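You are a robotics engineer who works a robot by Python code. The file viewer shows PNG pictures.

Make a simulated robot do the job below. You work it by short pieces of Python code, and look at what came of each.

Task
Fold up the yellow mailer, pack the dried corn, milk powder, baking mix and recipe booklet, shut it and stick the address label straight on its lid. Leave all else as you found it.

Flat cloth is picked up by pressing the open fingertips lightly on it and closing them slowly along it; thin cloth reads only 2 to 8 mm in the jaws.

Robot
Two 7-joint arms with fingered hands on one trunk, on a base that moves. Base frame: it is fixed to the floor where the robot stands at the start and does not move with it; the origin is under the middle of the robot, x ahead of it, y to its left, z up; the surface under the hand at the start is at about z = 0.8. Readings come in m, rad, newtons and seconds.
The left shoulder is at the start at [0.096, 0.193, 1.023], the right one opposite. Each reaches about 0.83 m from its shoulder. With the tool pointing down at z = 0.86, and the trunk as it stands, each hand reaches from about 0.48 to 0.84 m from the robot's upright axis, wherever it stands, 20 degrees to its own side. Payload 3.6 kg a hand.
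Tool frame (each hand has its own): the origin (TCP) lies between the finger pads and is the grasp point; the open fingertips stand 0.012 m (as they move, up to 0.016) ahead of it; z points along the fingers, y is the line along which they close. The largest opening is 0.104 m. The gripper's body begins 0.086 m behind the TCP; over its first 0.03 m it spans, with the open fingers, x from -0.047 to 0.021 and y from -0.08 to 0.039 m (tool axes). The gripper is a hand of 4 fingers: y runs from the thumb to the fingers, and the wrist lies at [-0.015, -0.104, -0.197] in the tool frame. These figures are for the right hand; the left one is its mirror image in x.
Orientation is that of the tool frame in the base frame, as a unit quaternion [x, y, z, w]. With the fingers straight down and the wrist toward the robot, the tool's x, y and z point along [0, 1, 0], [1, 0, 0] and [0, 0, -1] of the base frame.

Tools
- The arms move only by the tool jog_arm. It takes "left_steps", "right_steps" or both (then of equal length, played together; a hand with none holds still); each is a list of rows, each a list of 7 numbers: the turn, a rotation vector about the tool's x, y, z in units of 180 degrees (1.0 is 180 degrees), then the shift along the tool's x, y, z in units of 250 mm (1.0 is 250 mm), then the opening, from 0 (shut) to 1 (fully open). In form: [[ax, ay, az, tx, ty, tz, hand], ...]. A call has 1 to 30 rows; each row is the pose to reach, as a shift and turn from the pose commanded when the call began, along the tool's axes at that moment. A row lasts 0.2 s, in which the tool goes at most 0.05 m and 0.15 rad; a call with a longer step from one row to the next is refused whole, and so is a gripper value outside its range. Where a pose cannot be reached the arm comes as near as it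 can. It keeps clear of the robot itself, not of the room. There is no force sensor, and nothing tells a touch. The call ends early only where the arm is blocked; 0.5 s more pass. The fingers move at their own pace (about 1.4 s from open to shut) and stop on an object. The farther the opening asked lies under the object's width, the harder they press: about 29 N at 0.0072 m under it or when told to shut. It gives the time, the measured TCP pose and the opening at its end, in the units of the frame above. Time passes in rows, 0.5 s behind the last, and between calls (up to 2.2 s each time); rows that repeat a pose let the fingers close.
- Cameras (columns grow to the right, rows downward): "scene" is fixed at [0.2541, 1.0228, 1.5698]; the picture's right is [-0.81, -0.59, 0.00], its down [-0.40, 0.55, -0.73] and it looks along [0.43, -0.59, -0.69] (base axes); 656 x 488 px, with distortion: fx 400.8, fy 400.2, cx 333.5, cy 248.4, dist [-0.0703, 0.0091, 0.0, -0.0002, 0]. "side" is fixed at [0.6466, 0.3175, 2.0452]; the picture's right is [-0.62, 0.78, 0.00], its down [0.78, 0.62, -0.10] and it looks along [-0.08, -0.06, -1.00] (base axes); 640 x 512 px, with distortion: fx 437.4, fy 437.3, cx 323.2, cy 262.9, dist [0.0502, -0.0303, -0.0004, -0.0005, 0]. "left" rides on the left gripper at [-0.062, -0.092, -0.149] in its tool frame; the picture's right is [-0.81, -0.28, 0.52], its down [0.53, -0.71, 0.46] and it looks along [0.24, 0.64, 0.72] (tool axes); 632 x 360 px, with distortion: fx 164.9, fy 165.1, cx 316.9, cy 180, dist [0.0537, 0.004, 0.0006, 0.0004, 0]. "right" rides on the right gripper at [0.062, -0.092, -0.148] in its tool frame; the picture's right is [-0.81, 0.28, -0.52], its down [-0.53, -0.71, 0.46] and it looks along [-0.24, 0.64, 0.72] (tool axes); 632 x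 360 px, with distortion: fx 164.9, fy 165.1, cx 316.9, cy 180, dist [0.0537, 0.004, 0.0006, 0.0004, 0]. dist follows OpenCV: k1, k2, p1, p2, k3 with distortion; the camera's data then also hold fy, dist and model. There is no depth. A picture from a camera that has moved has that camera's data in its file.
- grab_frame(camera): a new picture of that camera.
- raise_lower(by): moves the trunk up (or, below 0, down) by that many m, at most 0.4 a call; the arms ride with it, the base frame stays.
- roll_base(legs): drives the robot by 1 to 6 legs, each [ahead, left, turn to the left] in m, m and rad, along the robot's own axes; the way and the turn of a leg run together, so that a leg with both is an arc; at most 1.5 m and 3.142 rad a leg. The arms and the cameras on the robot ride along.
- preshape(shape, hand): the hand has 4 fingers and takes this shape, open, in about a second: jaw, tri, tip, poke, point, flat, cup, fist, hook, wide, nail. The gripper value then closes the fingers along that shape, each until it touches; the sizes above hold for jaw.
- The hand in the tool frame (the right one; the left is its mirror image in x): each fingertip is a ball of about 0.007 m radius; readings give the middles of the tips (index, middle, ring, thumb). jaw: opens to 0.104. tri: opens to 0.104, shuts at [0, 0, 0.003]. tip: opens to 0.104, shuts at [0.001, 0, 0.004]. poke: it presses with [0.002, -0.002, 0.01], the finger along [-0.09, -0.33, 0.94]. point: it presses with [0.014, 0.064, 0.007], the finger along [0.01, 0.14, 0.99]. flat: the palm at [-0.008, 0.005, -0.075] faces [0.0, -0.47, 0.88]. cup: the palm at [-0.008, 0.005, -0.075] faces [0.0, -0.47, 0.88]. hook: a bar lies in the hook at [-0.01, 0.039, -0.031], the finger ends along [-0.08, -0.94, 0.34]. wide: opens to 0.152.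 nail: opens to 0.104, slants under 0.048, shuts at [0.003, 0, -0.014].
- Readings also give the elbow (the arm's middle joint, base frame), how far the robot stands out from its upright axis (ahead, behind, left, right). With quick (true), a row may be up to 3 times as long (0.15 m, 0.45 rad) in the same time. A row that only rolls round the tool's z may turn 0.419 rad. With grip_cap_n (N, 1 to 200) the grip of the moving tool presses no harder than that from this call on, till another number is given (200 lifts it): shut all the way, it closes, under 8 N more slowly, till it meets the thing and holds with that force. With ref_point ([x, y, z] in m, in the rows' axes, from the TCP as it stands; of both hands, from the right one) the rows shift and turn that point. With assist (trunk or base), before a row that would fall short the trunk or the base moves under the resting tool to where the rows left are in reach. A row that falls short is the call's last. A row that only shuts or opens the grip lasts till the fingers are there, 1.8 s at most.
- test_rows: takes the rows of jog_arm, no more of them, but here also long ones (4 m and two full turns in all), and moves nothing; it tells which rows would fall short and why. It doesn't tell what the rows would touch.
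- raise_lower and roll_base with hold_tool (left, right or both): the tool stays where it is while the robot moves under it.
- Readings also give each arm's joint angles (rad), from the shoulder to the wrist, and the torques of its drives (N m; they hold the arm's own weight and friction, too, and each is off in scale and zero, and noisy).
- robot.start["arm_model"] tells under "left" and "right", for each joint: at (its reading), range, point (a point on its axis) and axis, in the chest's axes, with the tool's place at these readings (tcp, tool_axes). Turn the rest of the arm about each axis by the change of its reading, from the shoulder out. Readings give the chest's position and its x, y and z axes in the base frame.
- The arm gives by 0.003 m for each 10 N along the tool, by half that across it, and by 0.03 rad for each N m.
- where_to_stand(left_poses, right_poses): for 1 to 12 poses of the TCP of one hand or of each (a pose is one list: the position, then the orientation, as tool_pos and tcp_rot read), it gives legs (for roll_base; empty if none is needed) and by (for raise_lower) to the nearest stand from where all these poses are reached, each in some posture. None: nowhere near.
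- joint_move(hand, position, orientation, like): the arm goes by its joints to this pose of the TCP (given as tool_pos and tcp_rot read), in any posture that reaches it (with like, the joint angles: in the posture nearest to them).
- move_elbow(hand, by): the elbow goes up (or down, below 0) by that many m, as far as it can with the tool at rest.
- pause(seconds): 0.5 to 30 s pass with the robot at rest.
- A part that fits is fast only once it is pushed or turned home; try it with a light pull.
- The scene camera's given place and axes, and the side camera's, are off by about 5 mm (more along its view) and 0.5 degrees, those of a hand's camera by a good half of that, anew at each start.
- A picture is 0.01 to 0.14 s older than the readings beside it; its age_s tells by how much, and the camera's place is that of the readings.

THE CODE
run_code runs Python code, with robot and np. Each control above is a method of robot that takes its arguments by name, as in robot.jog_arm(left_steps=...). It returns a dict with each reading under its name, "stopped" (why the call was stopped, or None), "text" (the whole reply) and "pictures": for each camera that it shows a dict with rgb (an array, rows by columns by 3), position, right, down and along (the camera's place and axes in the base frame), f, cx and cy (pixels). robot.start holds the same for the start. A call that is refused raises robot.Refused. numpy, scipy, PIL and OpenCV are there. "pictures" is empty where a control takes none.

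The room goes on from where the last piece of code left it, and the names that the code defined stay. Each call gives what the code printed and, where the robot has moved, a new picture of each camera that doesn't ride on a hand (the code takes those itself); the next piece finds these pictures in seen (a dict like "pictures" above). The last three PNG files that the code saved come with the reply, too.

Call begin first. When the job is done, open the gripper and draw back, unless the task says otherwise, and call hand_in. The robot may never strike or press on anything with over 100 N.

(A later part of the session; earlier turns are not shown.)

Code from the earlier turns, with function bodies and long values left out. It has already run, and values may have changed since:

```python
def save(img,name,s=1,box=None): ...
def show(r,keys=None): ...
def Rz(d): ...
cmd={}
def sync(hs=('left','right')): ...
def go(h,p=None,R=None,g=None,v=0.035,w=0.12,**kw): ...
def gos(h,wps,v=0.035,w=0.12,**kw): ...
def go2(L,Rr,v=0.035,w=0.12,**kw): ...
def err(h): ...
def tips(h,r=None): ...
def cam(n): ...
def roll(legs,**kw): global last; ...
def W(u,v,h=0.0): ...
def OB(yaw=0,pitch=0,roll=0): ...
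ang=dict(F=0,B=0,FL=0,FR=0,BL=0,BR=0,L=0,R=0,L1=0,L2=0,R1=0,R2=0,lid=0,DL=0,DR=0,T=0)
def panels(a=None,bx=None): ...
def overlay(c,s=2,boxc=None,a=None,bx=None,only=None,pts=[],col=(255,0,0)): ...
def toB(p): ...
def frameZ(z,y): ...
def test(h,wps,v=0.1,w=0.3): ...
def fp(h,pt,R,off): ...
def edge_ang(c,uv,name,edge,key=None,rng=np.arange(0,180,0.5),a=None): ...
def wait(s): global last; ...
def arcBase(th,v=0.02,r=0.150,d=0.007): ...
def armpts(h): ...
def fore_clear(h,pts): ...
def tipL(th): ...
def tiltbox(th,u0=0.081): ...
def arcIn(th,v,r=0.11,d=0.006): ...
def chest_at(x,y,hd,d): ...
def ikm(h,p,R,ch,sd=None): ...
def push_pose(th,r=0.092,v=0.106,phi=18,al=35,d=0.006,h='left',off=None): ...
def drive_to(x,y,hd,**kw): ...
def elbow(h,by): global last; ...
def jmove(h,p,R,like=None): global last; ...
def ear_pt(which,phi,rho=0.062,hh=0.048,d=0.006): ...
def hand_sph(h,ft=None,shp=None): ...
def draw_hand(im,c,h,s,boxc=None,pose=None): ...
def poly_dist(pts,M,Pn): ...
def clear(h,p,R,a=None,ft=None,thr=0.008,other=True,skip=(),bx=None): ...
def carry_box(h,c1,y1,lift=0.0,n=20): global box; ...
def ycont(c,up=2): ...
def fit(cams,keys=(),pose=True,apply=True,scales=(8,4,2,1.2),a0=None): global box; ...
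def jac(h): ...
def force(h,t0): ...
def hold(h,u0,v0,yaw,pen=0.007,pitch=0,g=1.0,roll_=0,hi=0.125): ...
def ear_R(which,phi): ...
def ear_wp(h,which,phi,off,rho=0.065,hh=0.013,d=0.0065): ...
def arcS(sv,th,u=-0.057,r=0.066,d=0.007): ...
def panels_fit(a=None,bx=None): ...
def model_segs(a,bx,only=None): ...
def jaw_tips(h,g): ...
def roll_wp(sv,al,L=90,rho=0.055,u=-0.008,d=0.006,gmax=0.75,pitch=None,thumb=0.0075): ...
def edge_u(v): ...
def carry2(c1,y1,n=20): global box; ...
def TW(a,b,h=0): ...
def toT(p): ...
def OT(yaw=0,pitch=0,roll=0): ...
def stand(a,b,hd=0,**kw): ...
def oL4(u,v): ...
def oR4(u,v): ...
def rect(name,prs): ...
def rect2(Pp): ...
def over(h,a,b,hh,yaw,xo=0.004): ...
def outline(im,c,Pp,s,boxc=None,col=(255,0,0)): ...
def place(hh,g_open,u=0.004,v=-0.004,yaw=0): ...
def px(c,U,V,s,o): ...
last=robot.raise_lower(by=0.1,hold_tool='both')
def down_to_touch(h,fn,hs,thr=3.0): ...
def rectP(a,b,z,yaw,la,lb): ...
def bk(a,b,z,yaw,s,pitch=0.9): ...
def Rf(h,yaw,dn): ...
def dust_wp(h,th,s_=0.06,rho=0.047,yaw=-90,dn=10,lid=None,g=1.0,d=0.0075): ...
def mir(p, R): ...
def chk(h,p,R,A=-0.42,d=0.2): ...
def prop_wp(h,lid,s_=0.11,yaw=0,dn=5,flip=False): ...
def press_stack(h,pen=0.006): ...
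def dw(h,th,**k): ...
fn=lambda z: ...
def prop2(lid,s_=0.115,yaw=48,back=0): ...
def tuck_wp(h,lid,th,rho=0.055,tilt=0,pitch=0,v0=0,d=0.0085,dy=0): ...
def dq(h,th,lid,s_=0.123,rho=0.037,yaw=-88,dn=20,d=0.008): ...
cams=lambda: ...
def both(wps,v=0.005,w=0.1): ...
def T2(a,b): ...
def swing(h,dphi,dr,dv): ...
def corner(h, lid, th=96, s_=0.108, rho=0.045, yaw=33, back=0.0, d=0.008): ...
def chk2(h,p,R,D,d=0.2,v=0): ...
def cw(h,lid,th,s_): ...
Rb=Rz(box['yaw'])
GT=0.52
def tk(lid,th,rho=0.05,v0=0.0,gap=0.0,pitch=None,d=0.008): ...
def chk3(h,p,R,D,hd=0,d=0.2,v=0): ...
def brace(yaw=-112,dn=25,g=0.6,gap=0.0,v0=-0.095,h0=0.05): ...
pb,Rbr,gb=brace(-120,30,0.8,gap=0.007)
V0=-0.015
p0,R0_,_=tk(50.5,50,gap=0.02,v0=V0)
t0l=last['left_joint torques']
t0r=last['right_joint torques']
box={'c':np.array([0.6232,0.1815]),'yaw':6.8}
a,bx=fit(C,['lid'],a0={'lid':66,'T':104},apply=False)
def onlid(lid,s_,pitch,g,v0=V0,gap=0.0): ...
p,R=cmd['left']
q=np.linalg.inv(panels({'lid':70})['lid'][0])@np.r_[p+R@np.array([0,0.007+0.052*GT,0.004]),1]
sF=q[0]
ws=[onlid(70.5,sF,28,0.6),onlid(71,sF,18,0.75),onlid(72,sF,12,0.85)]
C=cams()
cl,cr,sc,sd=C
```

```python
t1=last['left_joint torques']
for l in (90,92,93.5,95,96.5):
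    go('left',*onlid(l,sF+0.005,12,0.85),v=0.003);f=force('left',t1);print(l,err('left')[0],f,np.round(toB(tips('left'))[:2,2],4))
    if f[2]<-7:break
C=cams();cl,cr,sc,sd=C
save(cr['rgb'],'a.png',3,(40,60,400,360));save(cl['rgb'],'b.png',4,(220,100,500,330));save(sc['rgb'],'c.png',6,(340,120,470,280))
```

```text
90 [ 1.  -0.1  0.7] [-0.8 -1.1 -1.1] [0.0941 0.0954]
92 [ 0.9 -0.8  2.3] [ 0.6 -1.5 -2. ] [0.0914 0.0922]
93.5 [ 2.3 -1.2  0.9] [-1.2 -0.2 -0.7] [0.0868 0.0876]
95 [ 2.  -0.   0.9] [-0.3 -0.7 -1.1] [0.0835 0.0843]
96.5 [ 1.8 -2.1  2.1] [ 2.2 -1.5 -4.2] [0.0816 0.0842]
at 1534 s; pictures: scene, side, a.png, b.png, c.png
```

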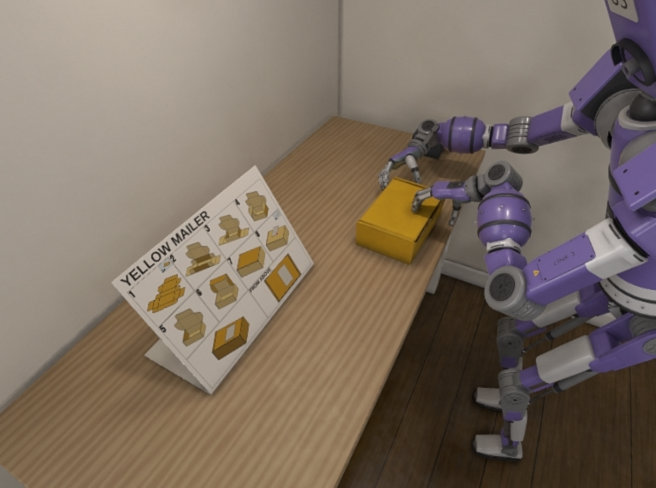

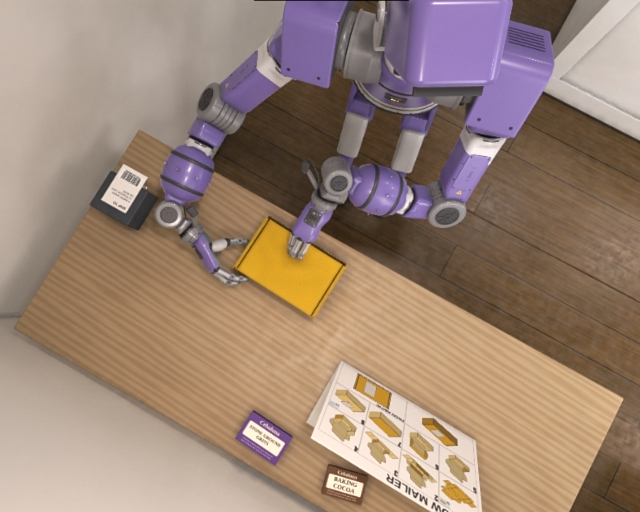

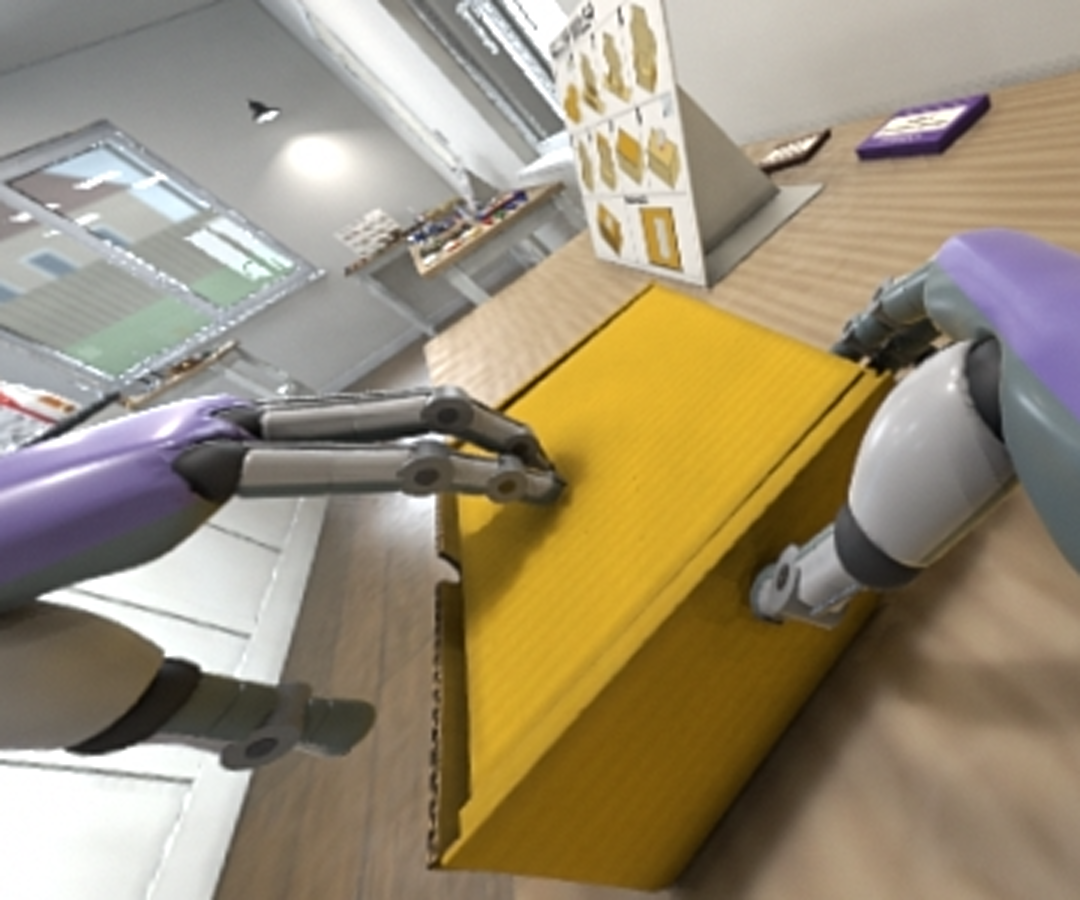

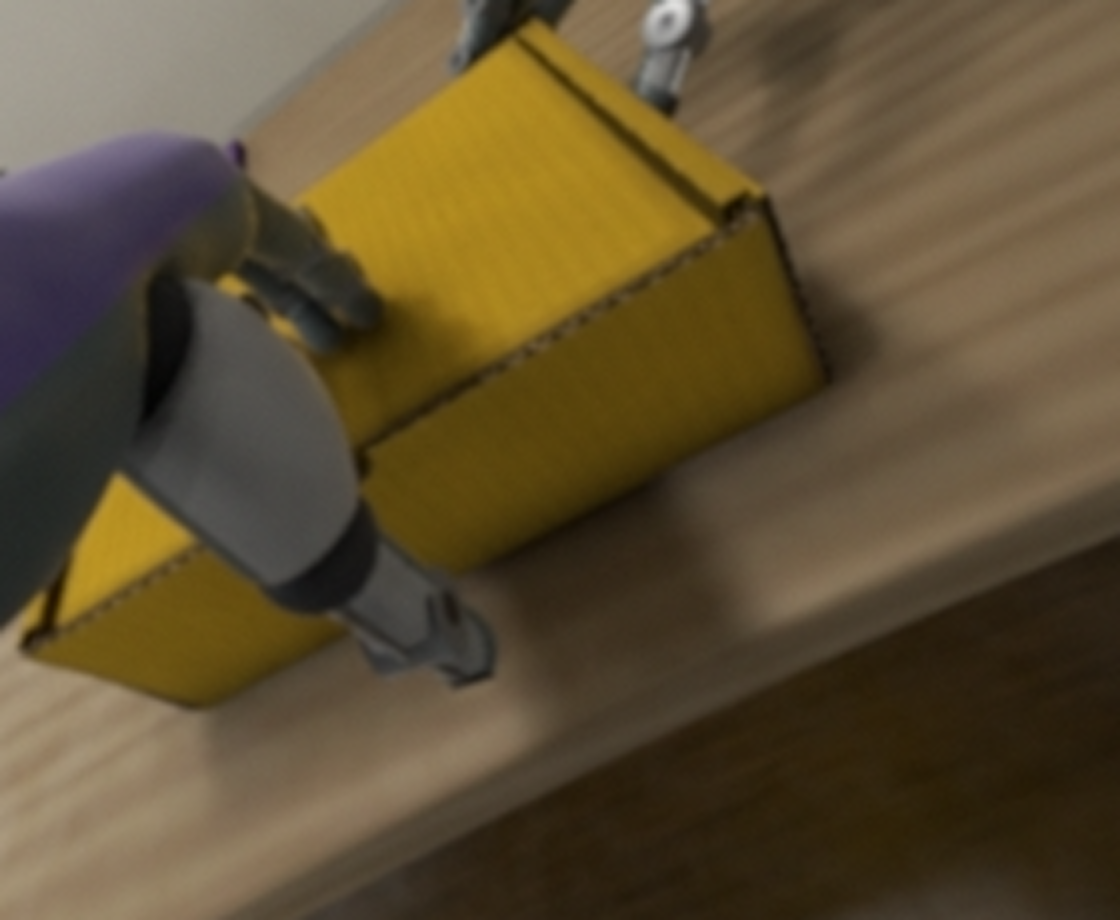

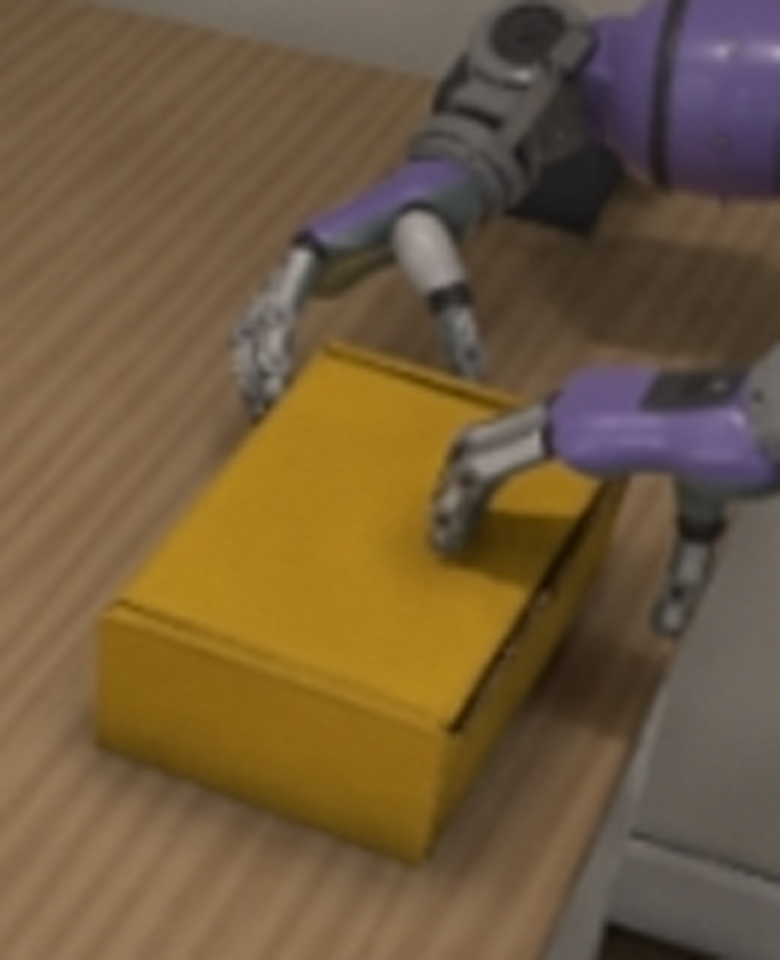

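```python
wait(25)
Rb=Rz(box['yaw'])
go('left',cmd['left'][0]+[0,0,0.02],v=0.004)
go('right',cmd['right'][0]+Rb@[0.015,-0.015,0.005],v=0.008)
go2((W(-0.08,0.17,0.19),OB(-50,15),1),(W(0.03,-0.19,0.16),Rf('right',-95,35),1),v=0.02)
C=cams();cl,cr,sc,sd=C;sc0=sc
wait(20)
C=cams();cl,cr,sc,sd=C
save(np.hstack([sc0['rgb'][160:275,345:455],sc['rgb'][160:275,345:455]]),'a.png',6);save(cl['rgb'],'b.png',2);save(cr['rgb'],'c.png',2)
```

```text
at 1584 s; pictures: scene, side, a.png, b.png, c.png
```

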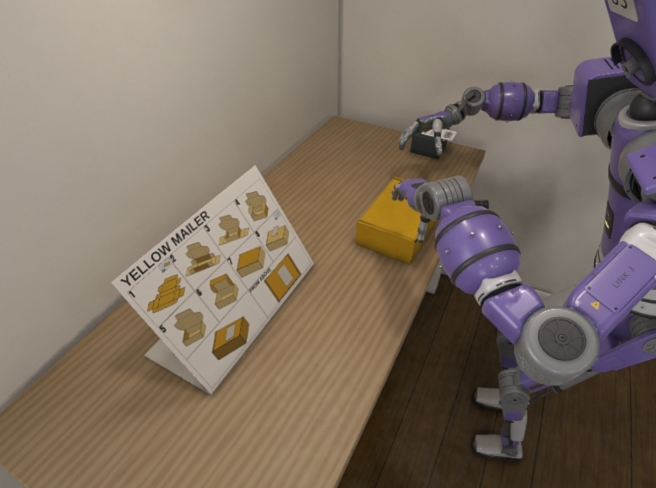

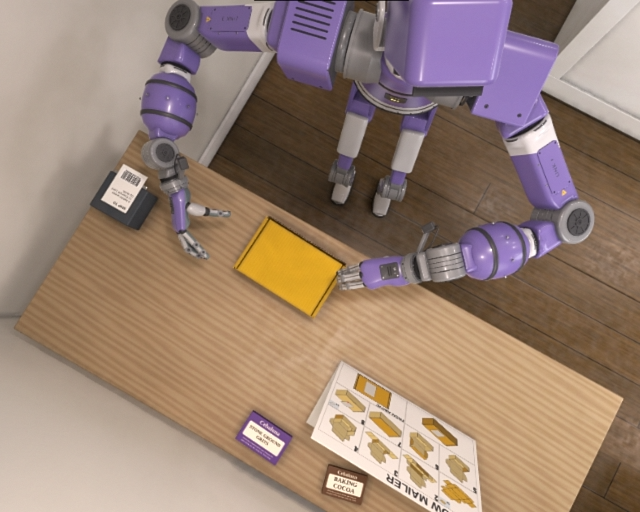

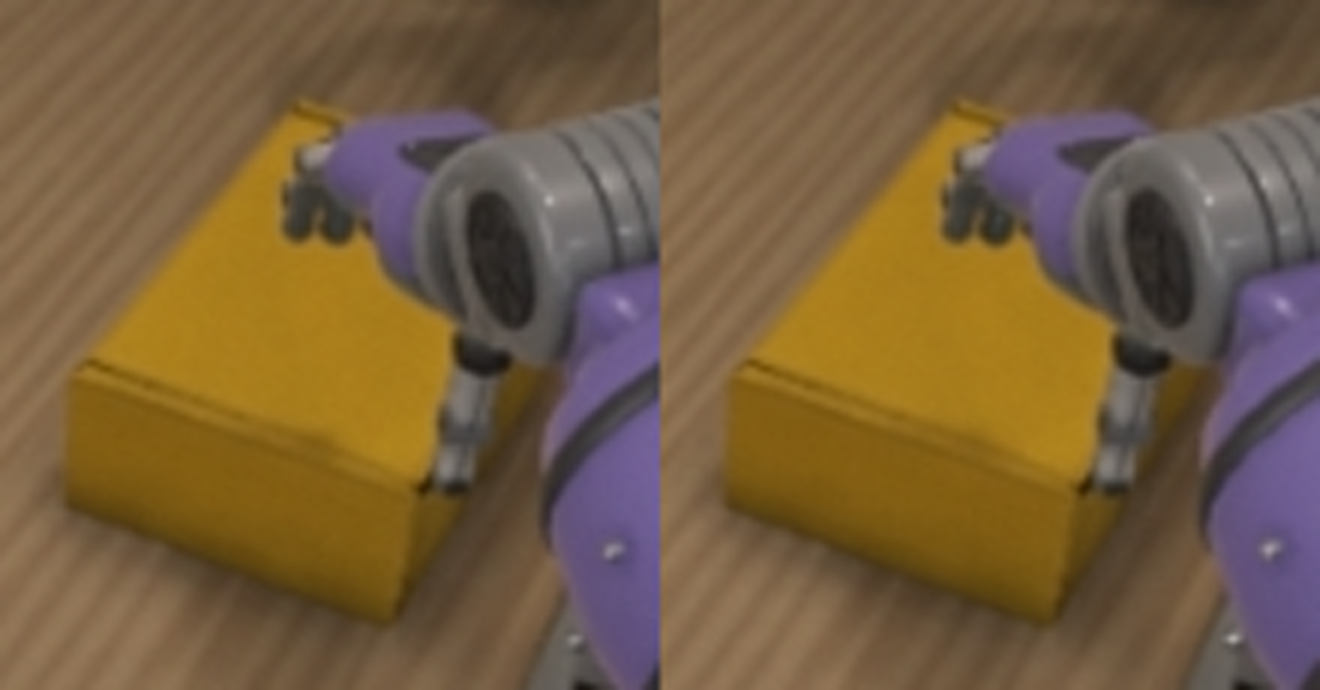

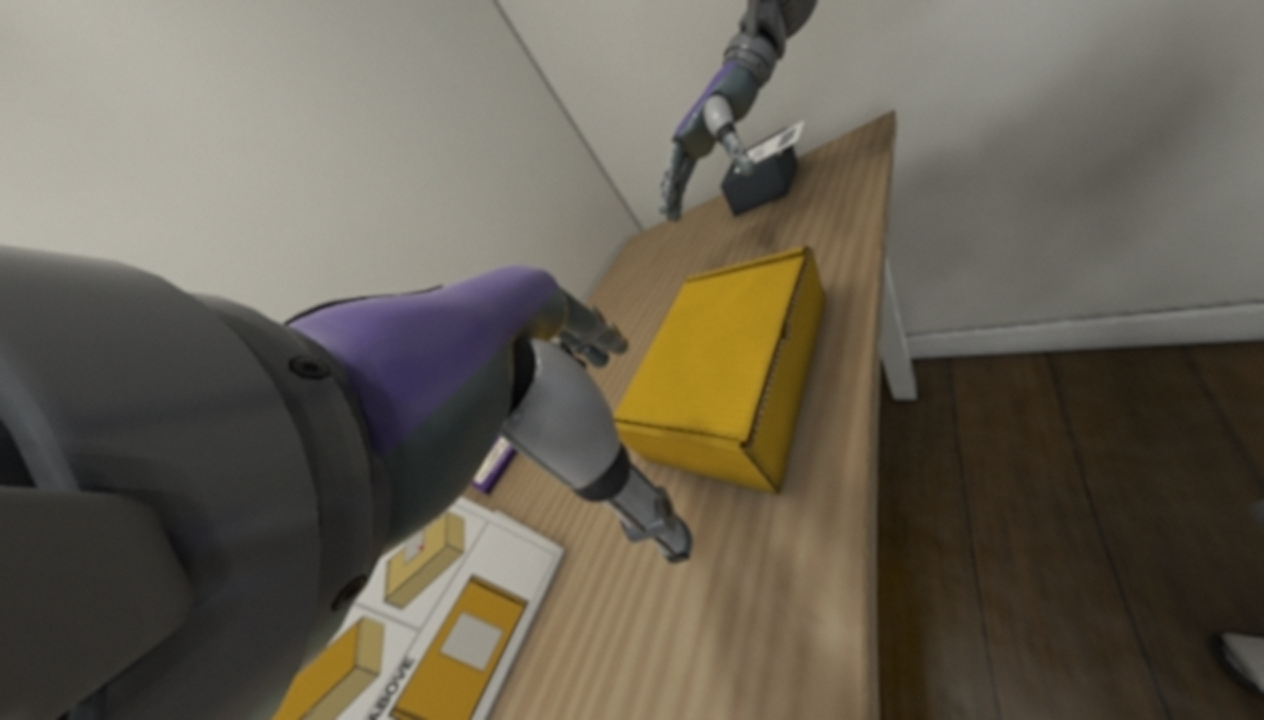

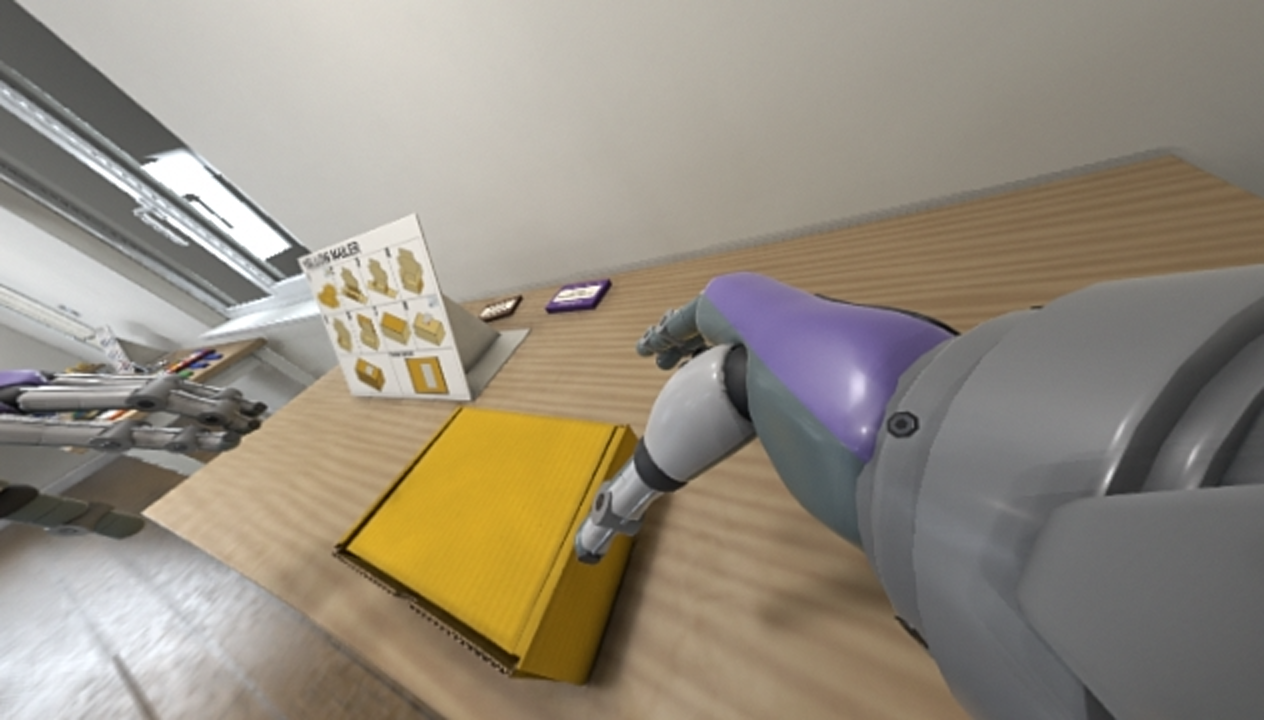

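```python
ang.update(lid=94,T=88)
go2((W(-0.10,0.22,0.2),OB(-30,10),1),(TW(0.10,-0.20,0.19),OT(15,15),1),v=0.03);show(last)
s=TW(-0.44,-0.08);drive_to(s[0],s[1],8.5-8,hold_tool='right');sync(['left','right']);show(last)
print('elbow',toT(np.array(last['right_elbow'])),last['stands out'])
sd=cam('side');sc=cam('scene')
save(sd['rgb'],'a.png',9,(75,150,175,245));save(sc['rgb'],'b.png',12,(400,110,470,170))
```

```text
left [0.4984 0.3884 1.005 ] [0.831 0.548 0.05  0.075] w 0.1035 q [ 1.31  1.01 -0.92  2.26  1.07 -1.04  0.36] elb [0.15 0.62 1.12]
right [ 0.623  -0.0777  0.9933] [0.542 0.83  0.11  0.071] w 0.0988 q [-0.49  1.08  0.87  2.35  0.95 -0.87  0.45] elb [ 0.26 -0.33  1.12]
chest [0.1512, 0.143, 1.2234] 23.8 trav [-0.448, 0.088] base [0.1136, 0.1274, 0.38] stop None
base [0.0684, -0.0373, 0.006] None
left [0.5237 0.0646 1.0058] [0.919 0.385 0.034 0.081] w 0.1036 q [ 1.32  1.01 -0.93  2.25  1.07 -1.04  0.36] elb [0.28 0.41 1.11]
right [ 0.6241 -0.0785  0.9929] [0.542 0.83  0.109 0.071] w 0.0988 q [-0.76  2.57  0.87  1.99  0.54 -0.7   1.68] elb [ 0.39 -0.38  1.31]
chest [0.1089, -0.0375, 1.2266] 23.5 trav [-0.447, 0.089] base [0.0684, -0.0373, 0.006] stop None
elbow [-0.17437589 -0.46655025  0.5018    ] [0.629, 0.26, 0.517, 0.418]
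at 1594 s; pictures: scene, side, a.png, b.png
```

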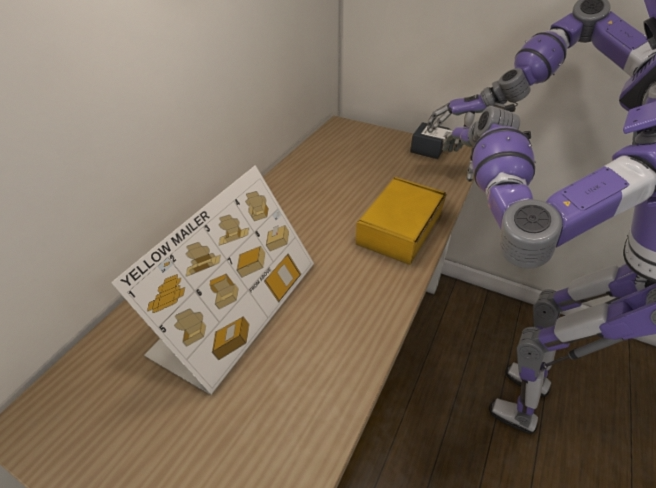

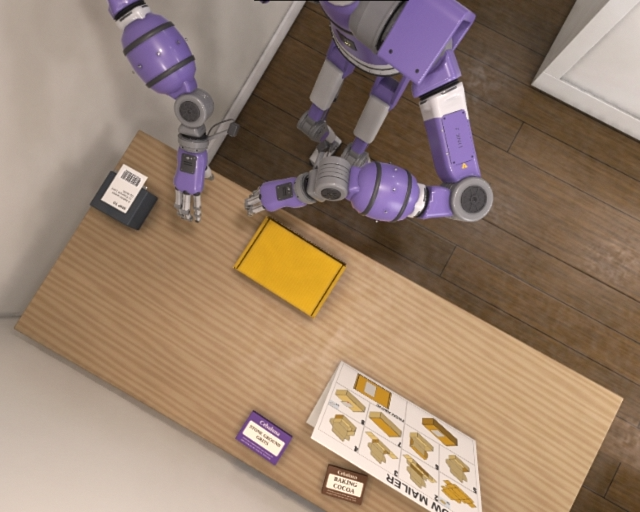

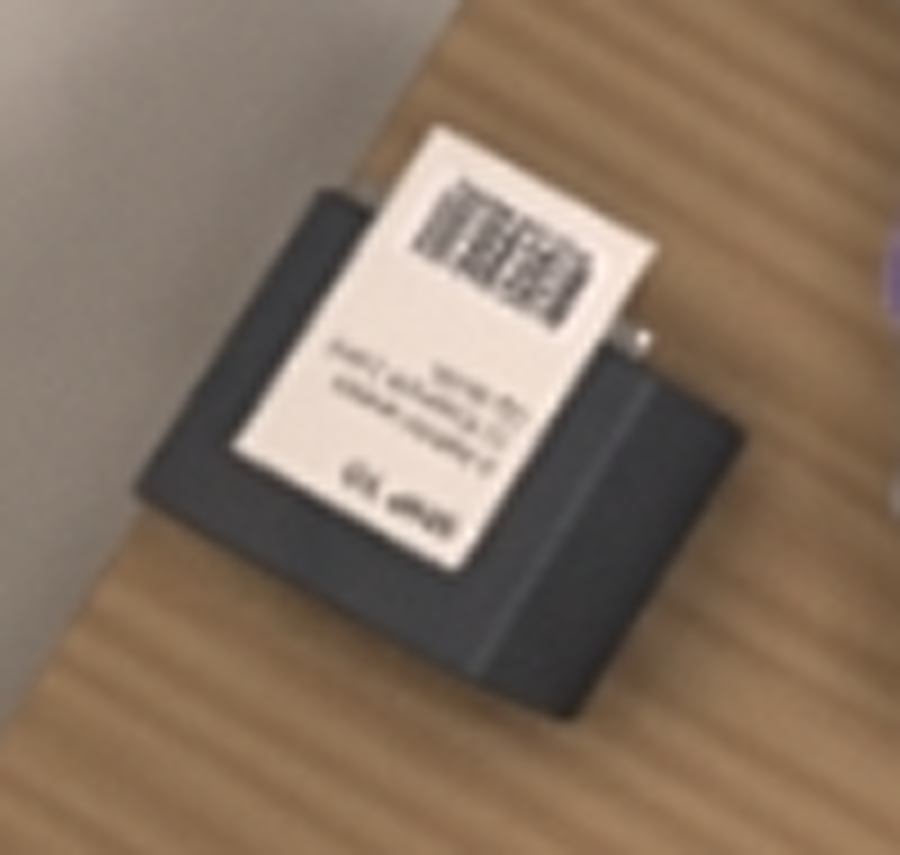

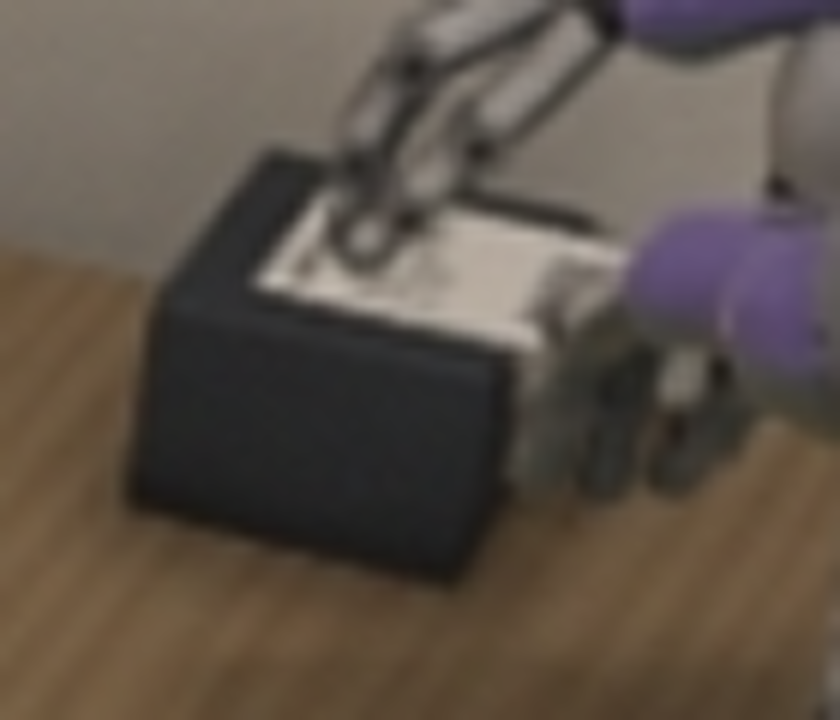

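```python
def ikh(h,p,R,x,y,hd,d=0.2):
    ch=chest_at(x,y,hd,d);r=ikm(h,p,R,ch);return r
bx_,by_,bh=last['robot x, y, heading']
for pt in (45,60,75):
    for yw_ in (0,25):
        r=ikh('right',TW(0.11,-0.44,0.085),OT(yw_,pt),bx_,by_,np.degrees(bh));r2=ikh('right',W(-0.05,-0.02,0.11),OB(yw_,pt),bx_,by_,np.degrees(bh))
        print(pt,yw_,r,r2)
r=ikh('right',TW(0.10,-0.28,0.2),OT(0,20),bx_,by_,np.degrees(bh));print(r)
```

```text
45 0 (0.85, array([ 0.9 ,  1.04, -1.03,  1.66, -0.96, -0.48,  2.11]), array([-0.47, -0.61,  0.27])) (0.31, array([ 1.2 , -0.09, -1.59,  1.47, -0.62, -1.45,  1.58]), array([-0.32, -0.32,  0.2 ]))
45 25 (1.18, array([ 0.95,  1.02, -0.96,  1.33,  0.19,  0.41,  0.89]), array([-0.46, -0.61,  0.27])) (0.56, array([ 1.11,  0.16, -1.4 ,  1.65, -0.61, -0.86,  1.38]), array([-0.34, -0.39,  0.18]))
60 0 (0.93, array([ 0.44,  0.53, -0.17,  1.5 ,  0.4 ,  0.22,  0.13]), array([-0.52, -0.51,  0.14])) (0.29, array([ 1.08, -0.11, -1.6 ,  1.32, -1.02, -1.4 ,  1.73]), array([-0.34, -0.31,  0.18]))
60 25 (1.1, array([ 0.79,  0.84, -0.7 ,  1.14,  0.2 ,  0.71,  0.73]), array([-0.46, -0.58,  0.22])) (0.56, array([ 1.06,  0.16, -1.48,  1.52,  2.  ,  0.85, -1.31]), array([-0.35, -0.39,  0.17]))
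75 0 (0.87, array([ 0.51,  0.47, -0.25,  1.24,  0.38,  0.68,  0.13]), array([-0.5 , -0.49,  0.14])) (0.23, array([ 0.99, -0.17, -1.58,  1.04, -1.4 , -1.41,  1.96]), array([-0.37, -0.29,  0.17]))
75 25 (0.76, array([ 0.83,  0.65, -0.63,  0.8 ,  0.21,  1.11,  0.65]), array([-0.43, -0.54,  0.19])) (0.47, array([ 0.9 ,  0.07, -1.34,  1.27, -1.81, -0.86,  2.27]), array([-0.39, -0.36,  0.15]))
(0.45, array([ 1.24,  0.77, -0.92,  2.07,  0.39, -1.25,  0.93]), array([-0.38, -0.57,  0.27]))
at 1594 s; pictures: none, as the robot has not moved
```

```python
elbow('right',-0.28);sync(['right']);show(last);print(toT(np.array(last['right_elbow'])),last['stands out'])
w=[(TW(0.12,-0.33,0.2),OT(10,30),1),(TW(0.16,-0.46,0.19),OT(5,45),1)]
test('right',w)
```

```text
right elbow [0.3798, -0.4153, 1.2127] [-1.159, 2.414, 1.363, 1.988, 0.623, -0.904, 1.251] None
left [0.5239 0.0647 1.0059] [0.919 0.385 0.034 0.081] w 0.1036 q [ 1.31  1.01 -0.93  2.25  1.07 -1.03  0.35] elb [0.28 0.41 1.12]
right [ 0.6243 -0.0787  0.9932] [0.543 0.829 0.109 0.072] w 0.0988 q [-1.16  2.41  1.36  1.99  0.62 -0.9   1.25] elb [ 0.38 -0.42  1.21]
chest [0.1072, -0.0383, 1.2271] 23.4 trav [-0.447, 0.089] base [0.0684, -0.0373, 0.006] stop None
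[-0.19045447 -0.49700824  0.4089    ] [0.629, 0.26, 0.517, 0.446]
4 every row is in reach
right fingertips at the last pose, as now bent (base frame): [[0.761, -0.311, 1.033], [0.767, -0.327, 1.033], [0.769, -0.344, 1.037], [0.681, -0.337, 0.952]]
at 1595 s; pictures: scene, side
```

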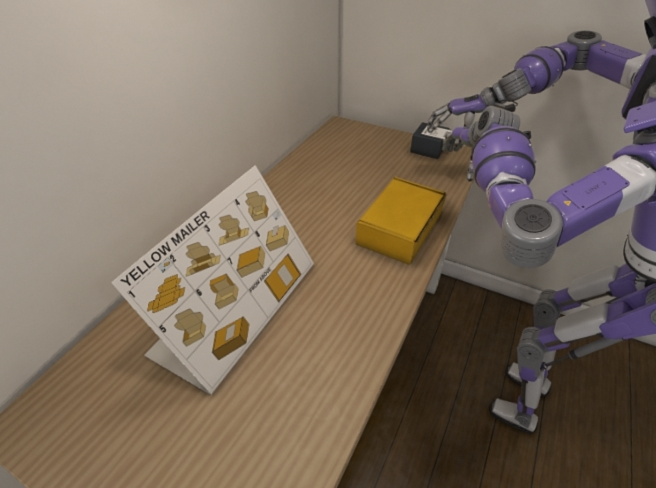

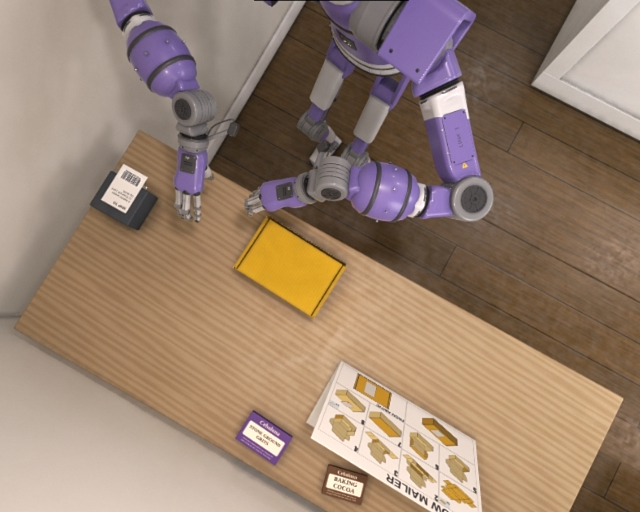

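```python
roll([[0,0.22,0]]);sync(['left','right']);show(last)
p,R=cmd['right']
jmove('right',p+np.array([0.0,-0.08,0.03]),OT(0,35),like=[1.0,0.5,-0.9,1.9,0.2,-0.9,0.8]);show(last);print(last['stands out'])
s=TW(-0.44,-0.08);drive_to(s[0],s[1],8.5-8);sync(['left','right']);show(last)
print('elbow',toT(np.array(last['right_elbow'])),last['stands out'],toT(cmd['right'][0]),toT(cmd['left'][0]))
```

```text
base [0.0658, 0.1864, 0.007] None
left [0.5217 0.2912 1.0059] [0.919 0.385 0.033 0.082] w 0.1036 q [ 1.31  1.01 -0.93  2.25  1.07 -1.03  0.35] elb [0.28 0.63 1.12]
right [0.6227 0.147  0.9931] [0.544 0.829 0.109 0.073] w 0.0988 q [-1.16  2.41  1.36  1.99  0.62 -0.9   1.25] elb [ 0.38 -0.19  1.22]
chest [0.1073, 0.1894, 1.2264] 23.4 trav [-0.449, 0.088] base [0.0658, 0.1864, 0.007] stop None
right jmove None [1.173, 0.864, -0.979, 2.225, 0.042, -1.143, 1.141]
left [0.5211 0.2893 1.0049] [0.92  0.383 0.034 0.081] w 0.1036 q [ 1.31  1.01 -0.93  2.25  1.07 -1.03  0.35] elb [0.28 0.63 1.12]
right [0.6223 0.067  1.0229] [0.625 0.722 0.226 0.195] w 0.0988 q [ 1.17  0.86 -0.98  2.22  0.04 -1.14  1.14] elb [ 0.29 -0.23  1.07]
chest [0.1065, 0.1885, 1.2283] 23.4 trav [-0.449, 0.088] base [0.0675, 0.1861, 0.005] stop None
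[0.617, 0.26, 0.517, 0.488]
base [0.0681, -0.0441, 0.006] None
left [0.5241 0.0648 1.0053] [0.918 0.387 0.034 0.081] w 0.1036 q [ 1.31  1.01 -0.93  2.25  1.07 -1.03  0.35] elb [0.28 0.41 1.12]
right [ 0.6277 -0.159   1.0244] [0.622 0.724 0.227 0.194] w 0.0988 q [ 1.17  0.86 -0.98  2.22  0.04 -1.14  1.14] elb [ 0.3  -0.45  1.07]
chest [0.1112, -0.0412, 1.2283] 23.4 trav [-0.449, 0.088] base [0.0681, -0.0441, 0.006] stop None
elbow [-0.27843691 -0.52147233  0.265     ] [0.617, 0.26, 0.518, 0.487] [ 0.09260611 -0.28016543  0.2206    ] [ 0.02322381 -0.04351062  0.2015    ]
at 1605 s; pictures: scene, side
```

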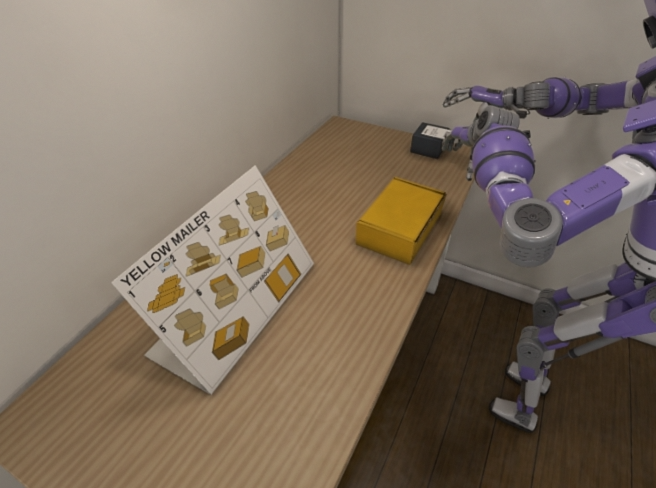

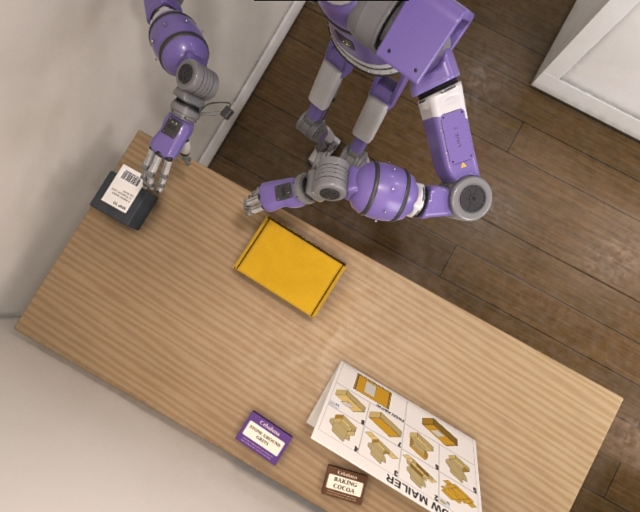

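```python
def eb(): print('elbow',np.round(toT(np.array(last['right_elbow'])),3),last['right_joint angles'])
go('right',TW(0.15,-0.30,0.2),OT(0,50),v=0.025);eb()
elbow('right',-0.12);sync(['right']);eb()
go('right',TW(0.17,-0.38,0.19),OT(0,50),v=0.025);eb()
go('right',TW(0.20,-0.47,0.18),OT(0,45),v=0.025);eb()
go('left',TW(0.10,-0.17,0.15),OT(-45,20),v=0.025);show(last)
cl=cam('left');cr=cam('right');save(cl['rgb'],'a.png',2);save(cr['rgb'],'b.png',2)
```

```text
elbow [-0.29  -0.498  0.227] [1.005, 0.775, -0.909, 1.96, -0.438, -0.792, 1.351]
right elbow [0.2178, -0.2582, 0.918] [0.599, 0.094, -0.117, 1.962, 0.075, -0.62, 0.051] None
elbow [-0.327 -0.318  0.114] [0.599, 0.094, -0.117, 1.962, 0.075, -0.62, 0.051]
elbow [-0.319 -0.402  0.142] [0.672, 0.365, -0.115, 1.794, 0.293, -0.483, 0.117]
elbow [-0.3   -0.478  0.196] [0.855, 0.632, -0.257, 1.501, 0.63, -0.368, 0.065]
left [ 0.6197 -0.0508  0.9539] [0.881 0.442 0.077 0.153] w 0.1036 q [ 1.23  0.55 -1.01  1.9   0.55 -0.95  0.53] elb [0.34 0.3  1.04]
right [ 0.7611 -0.3301  0.9802] [0.601 0.7   0.291 0.252] w 0.0988 q [ 0.85  0.63 -0.26  1.5   0.63 -0.37  0.06] elb [ 0.27 -0.41  1.  ]
chest [0.1096, -0.0408, 1.2274] 23.3 trav [-0.449, 0.088] base [0.0681, -0.0445, 0.006] stop None
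at 1613 s; pictures: scene, side, a.png, b.png
```

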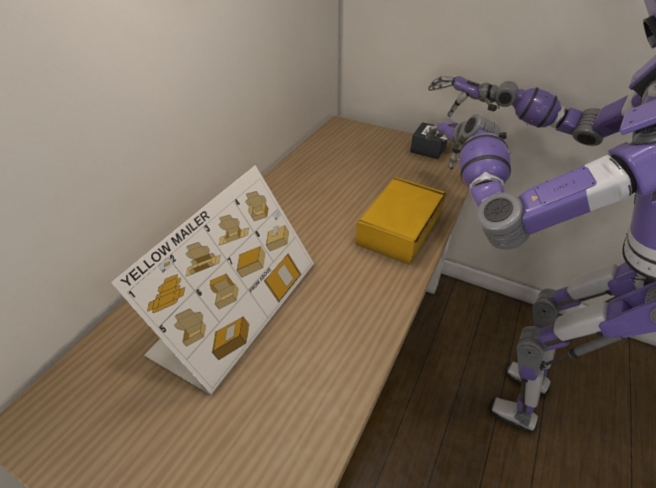

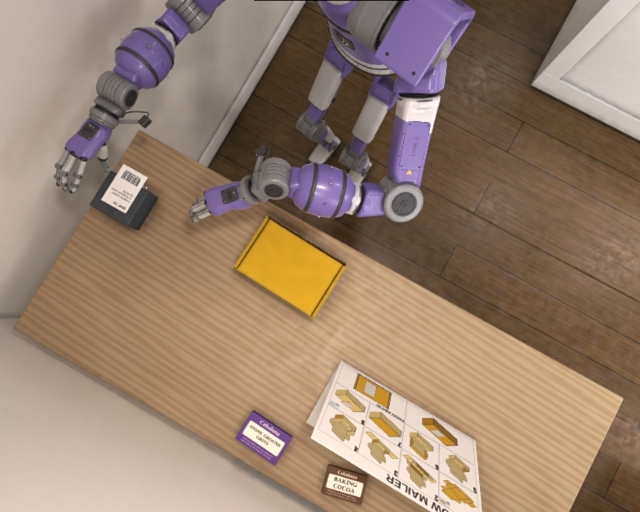

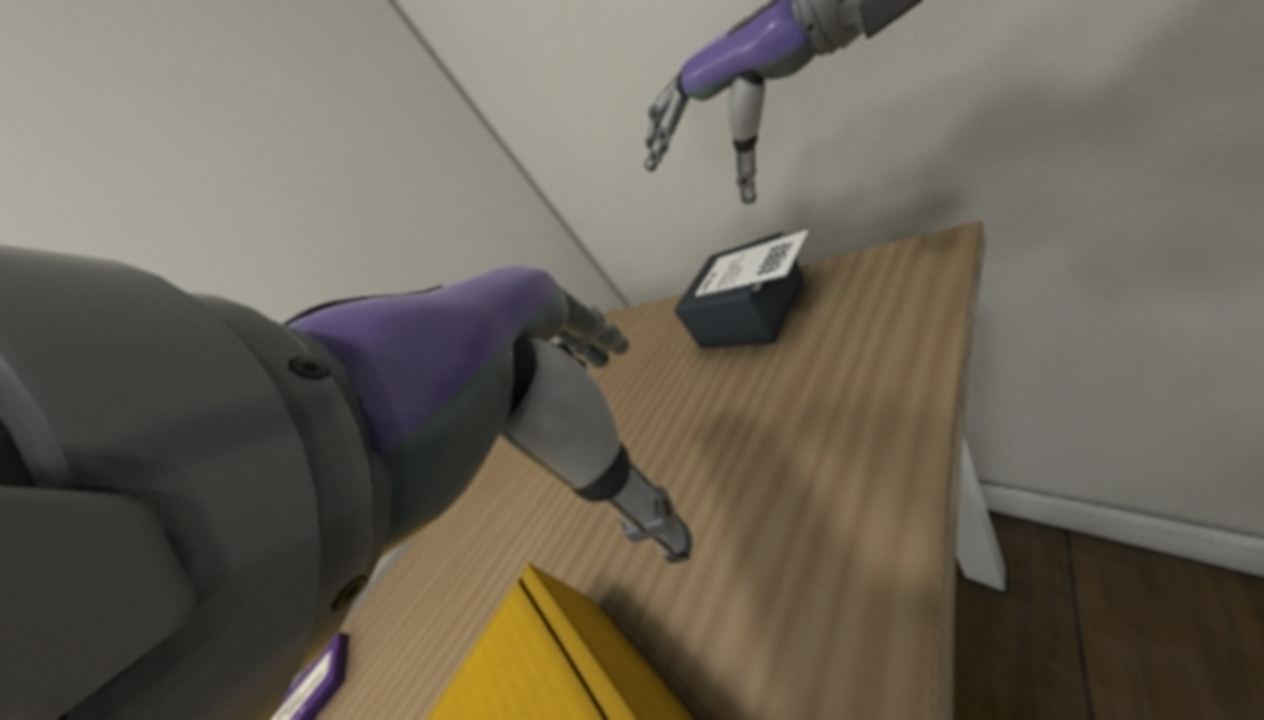

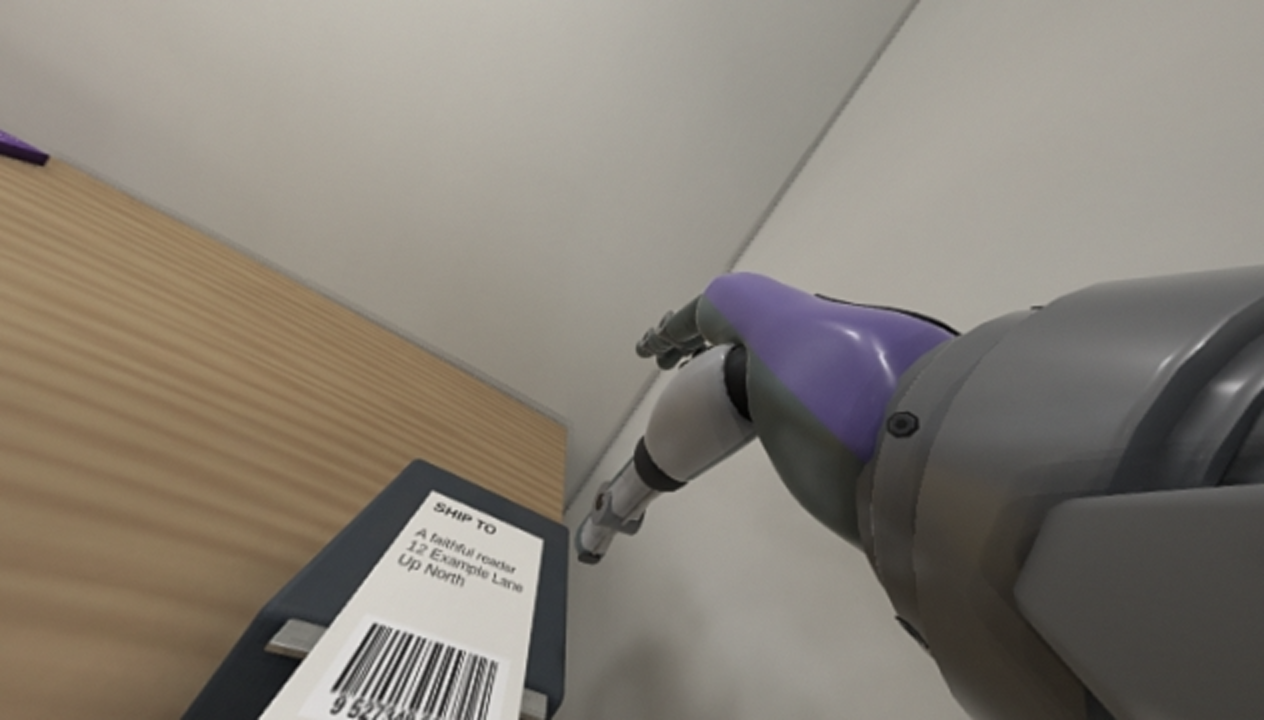

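```python
crA=cr
go('right',TW(0.13,-0.465,0.17),OT(0,28),v=0.02);eb()
cr=cam('right');crB=cr
save(cl['rgb'],'a.png',12,(332,108,412,180));save(cr['rgb'],'b.png',5,(150,140,320,340));save(crA['rgb'],'c.png',6,(115,220,295,360))
```

```text
elbow [-0.331 -0.504  0.211] [0.763, 0.756, -0.192, 1.775, 0.639, -0.808, 0.206]
at 1614 s; pictures: scene, side, a.png, b.png, c.png
```

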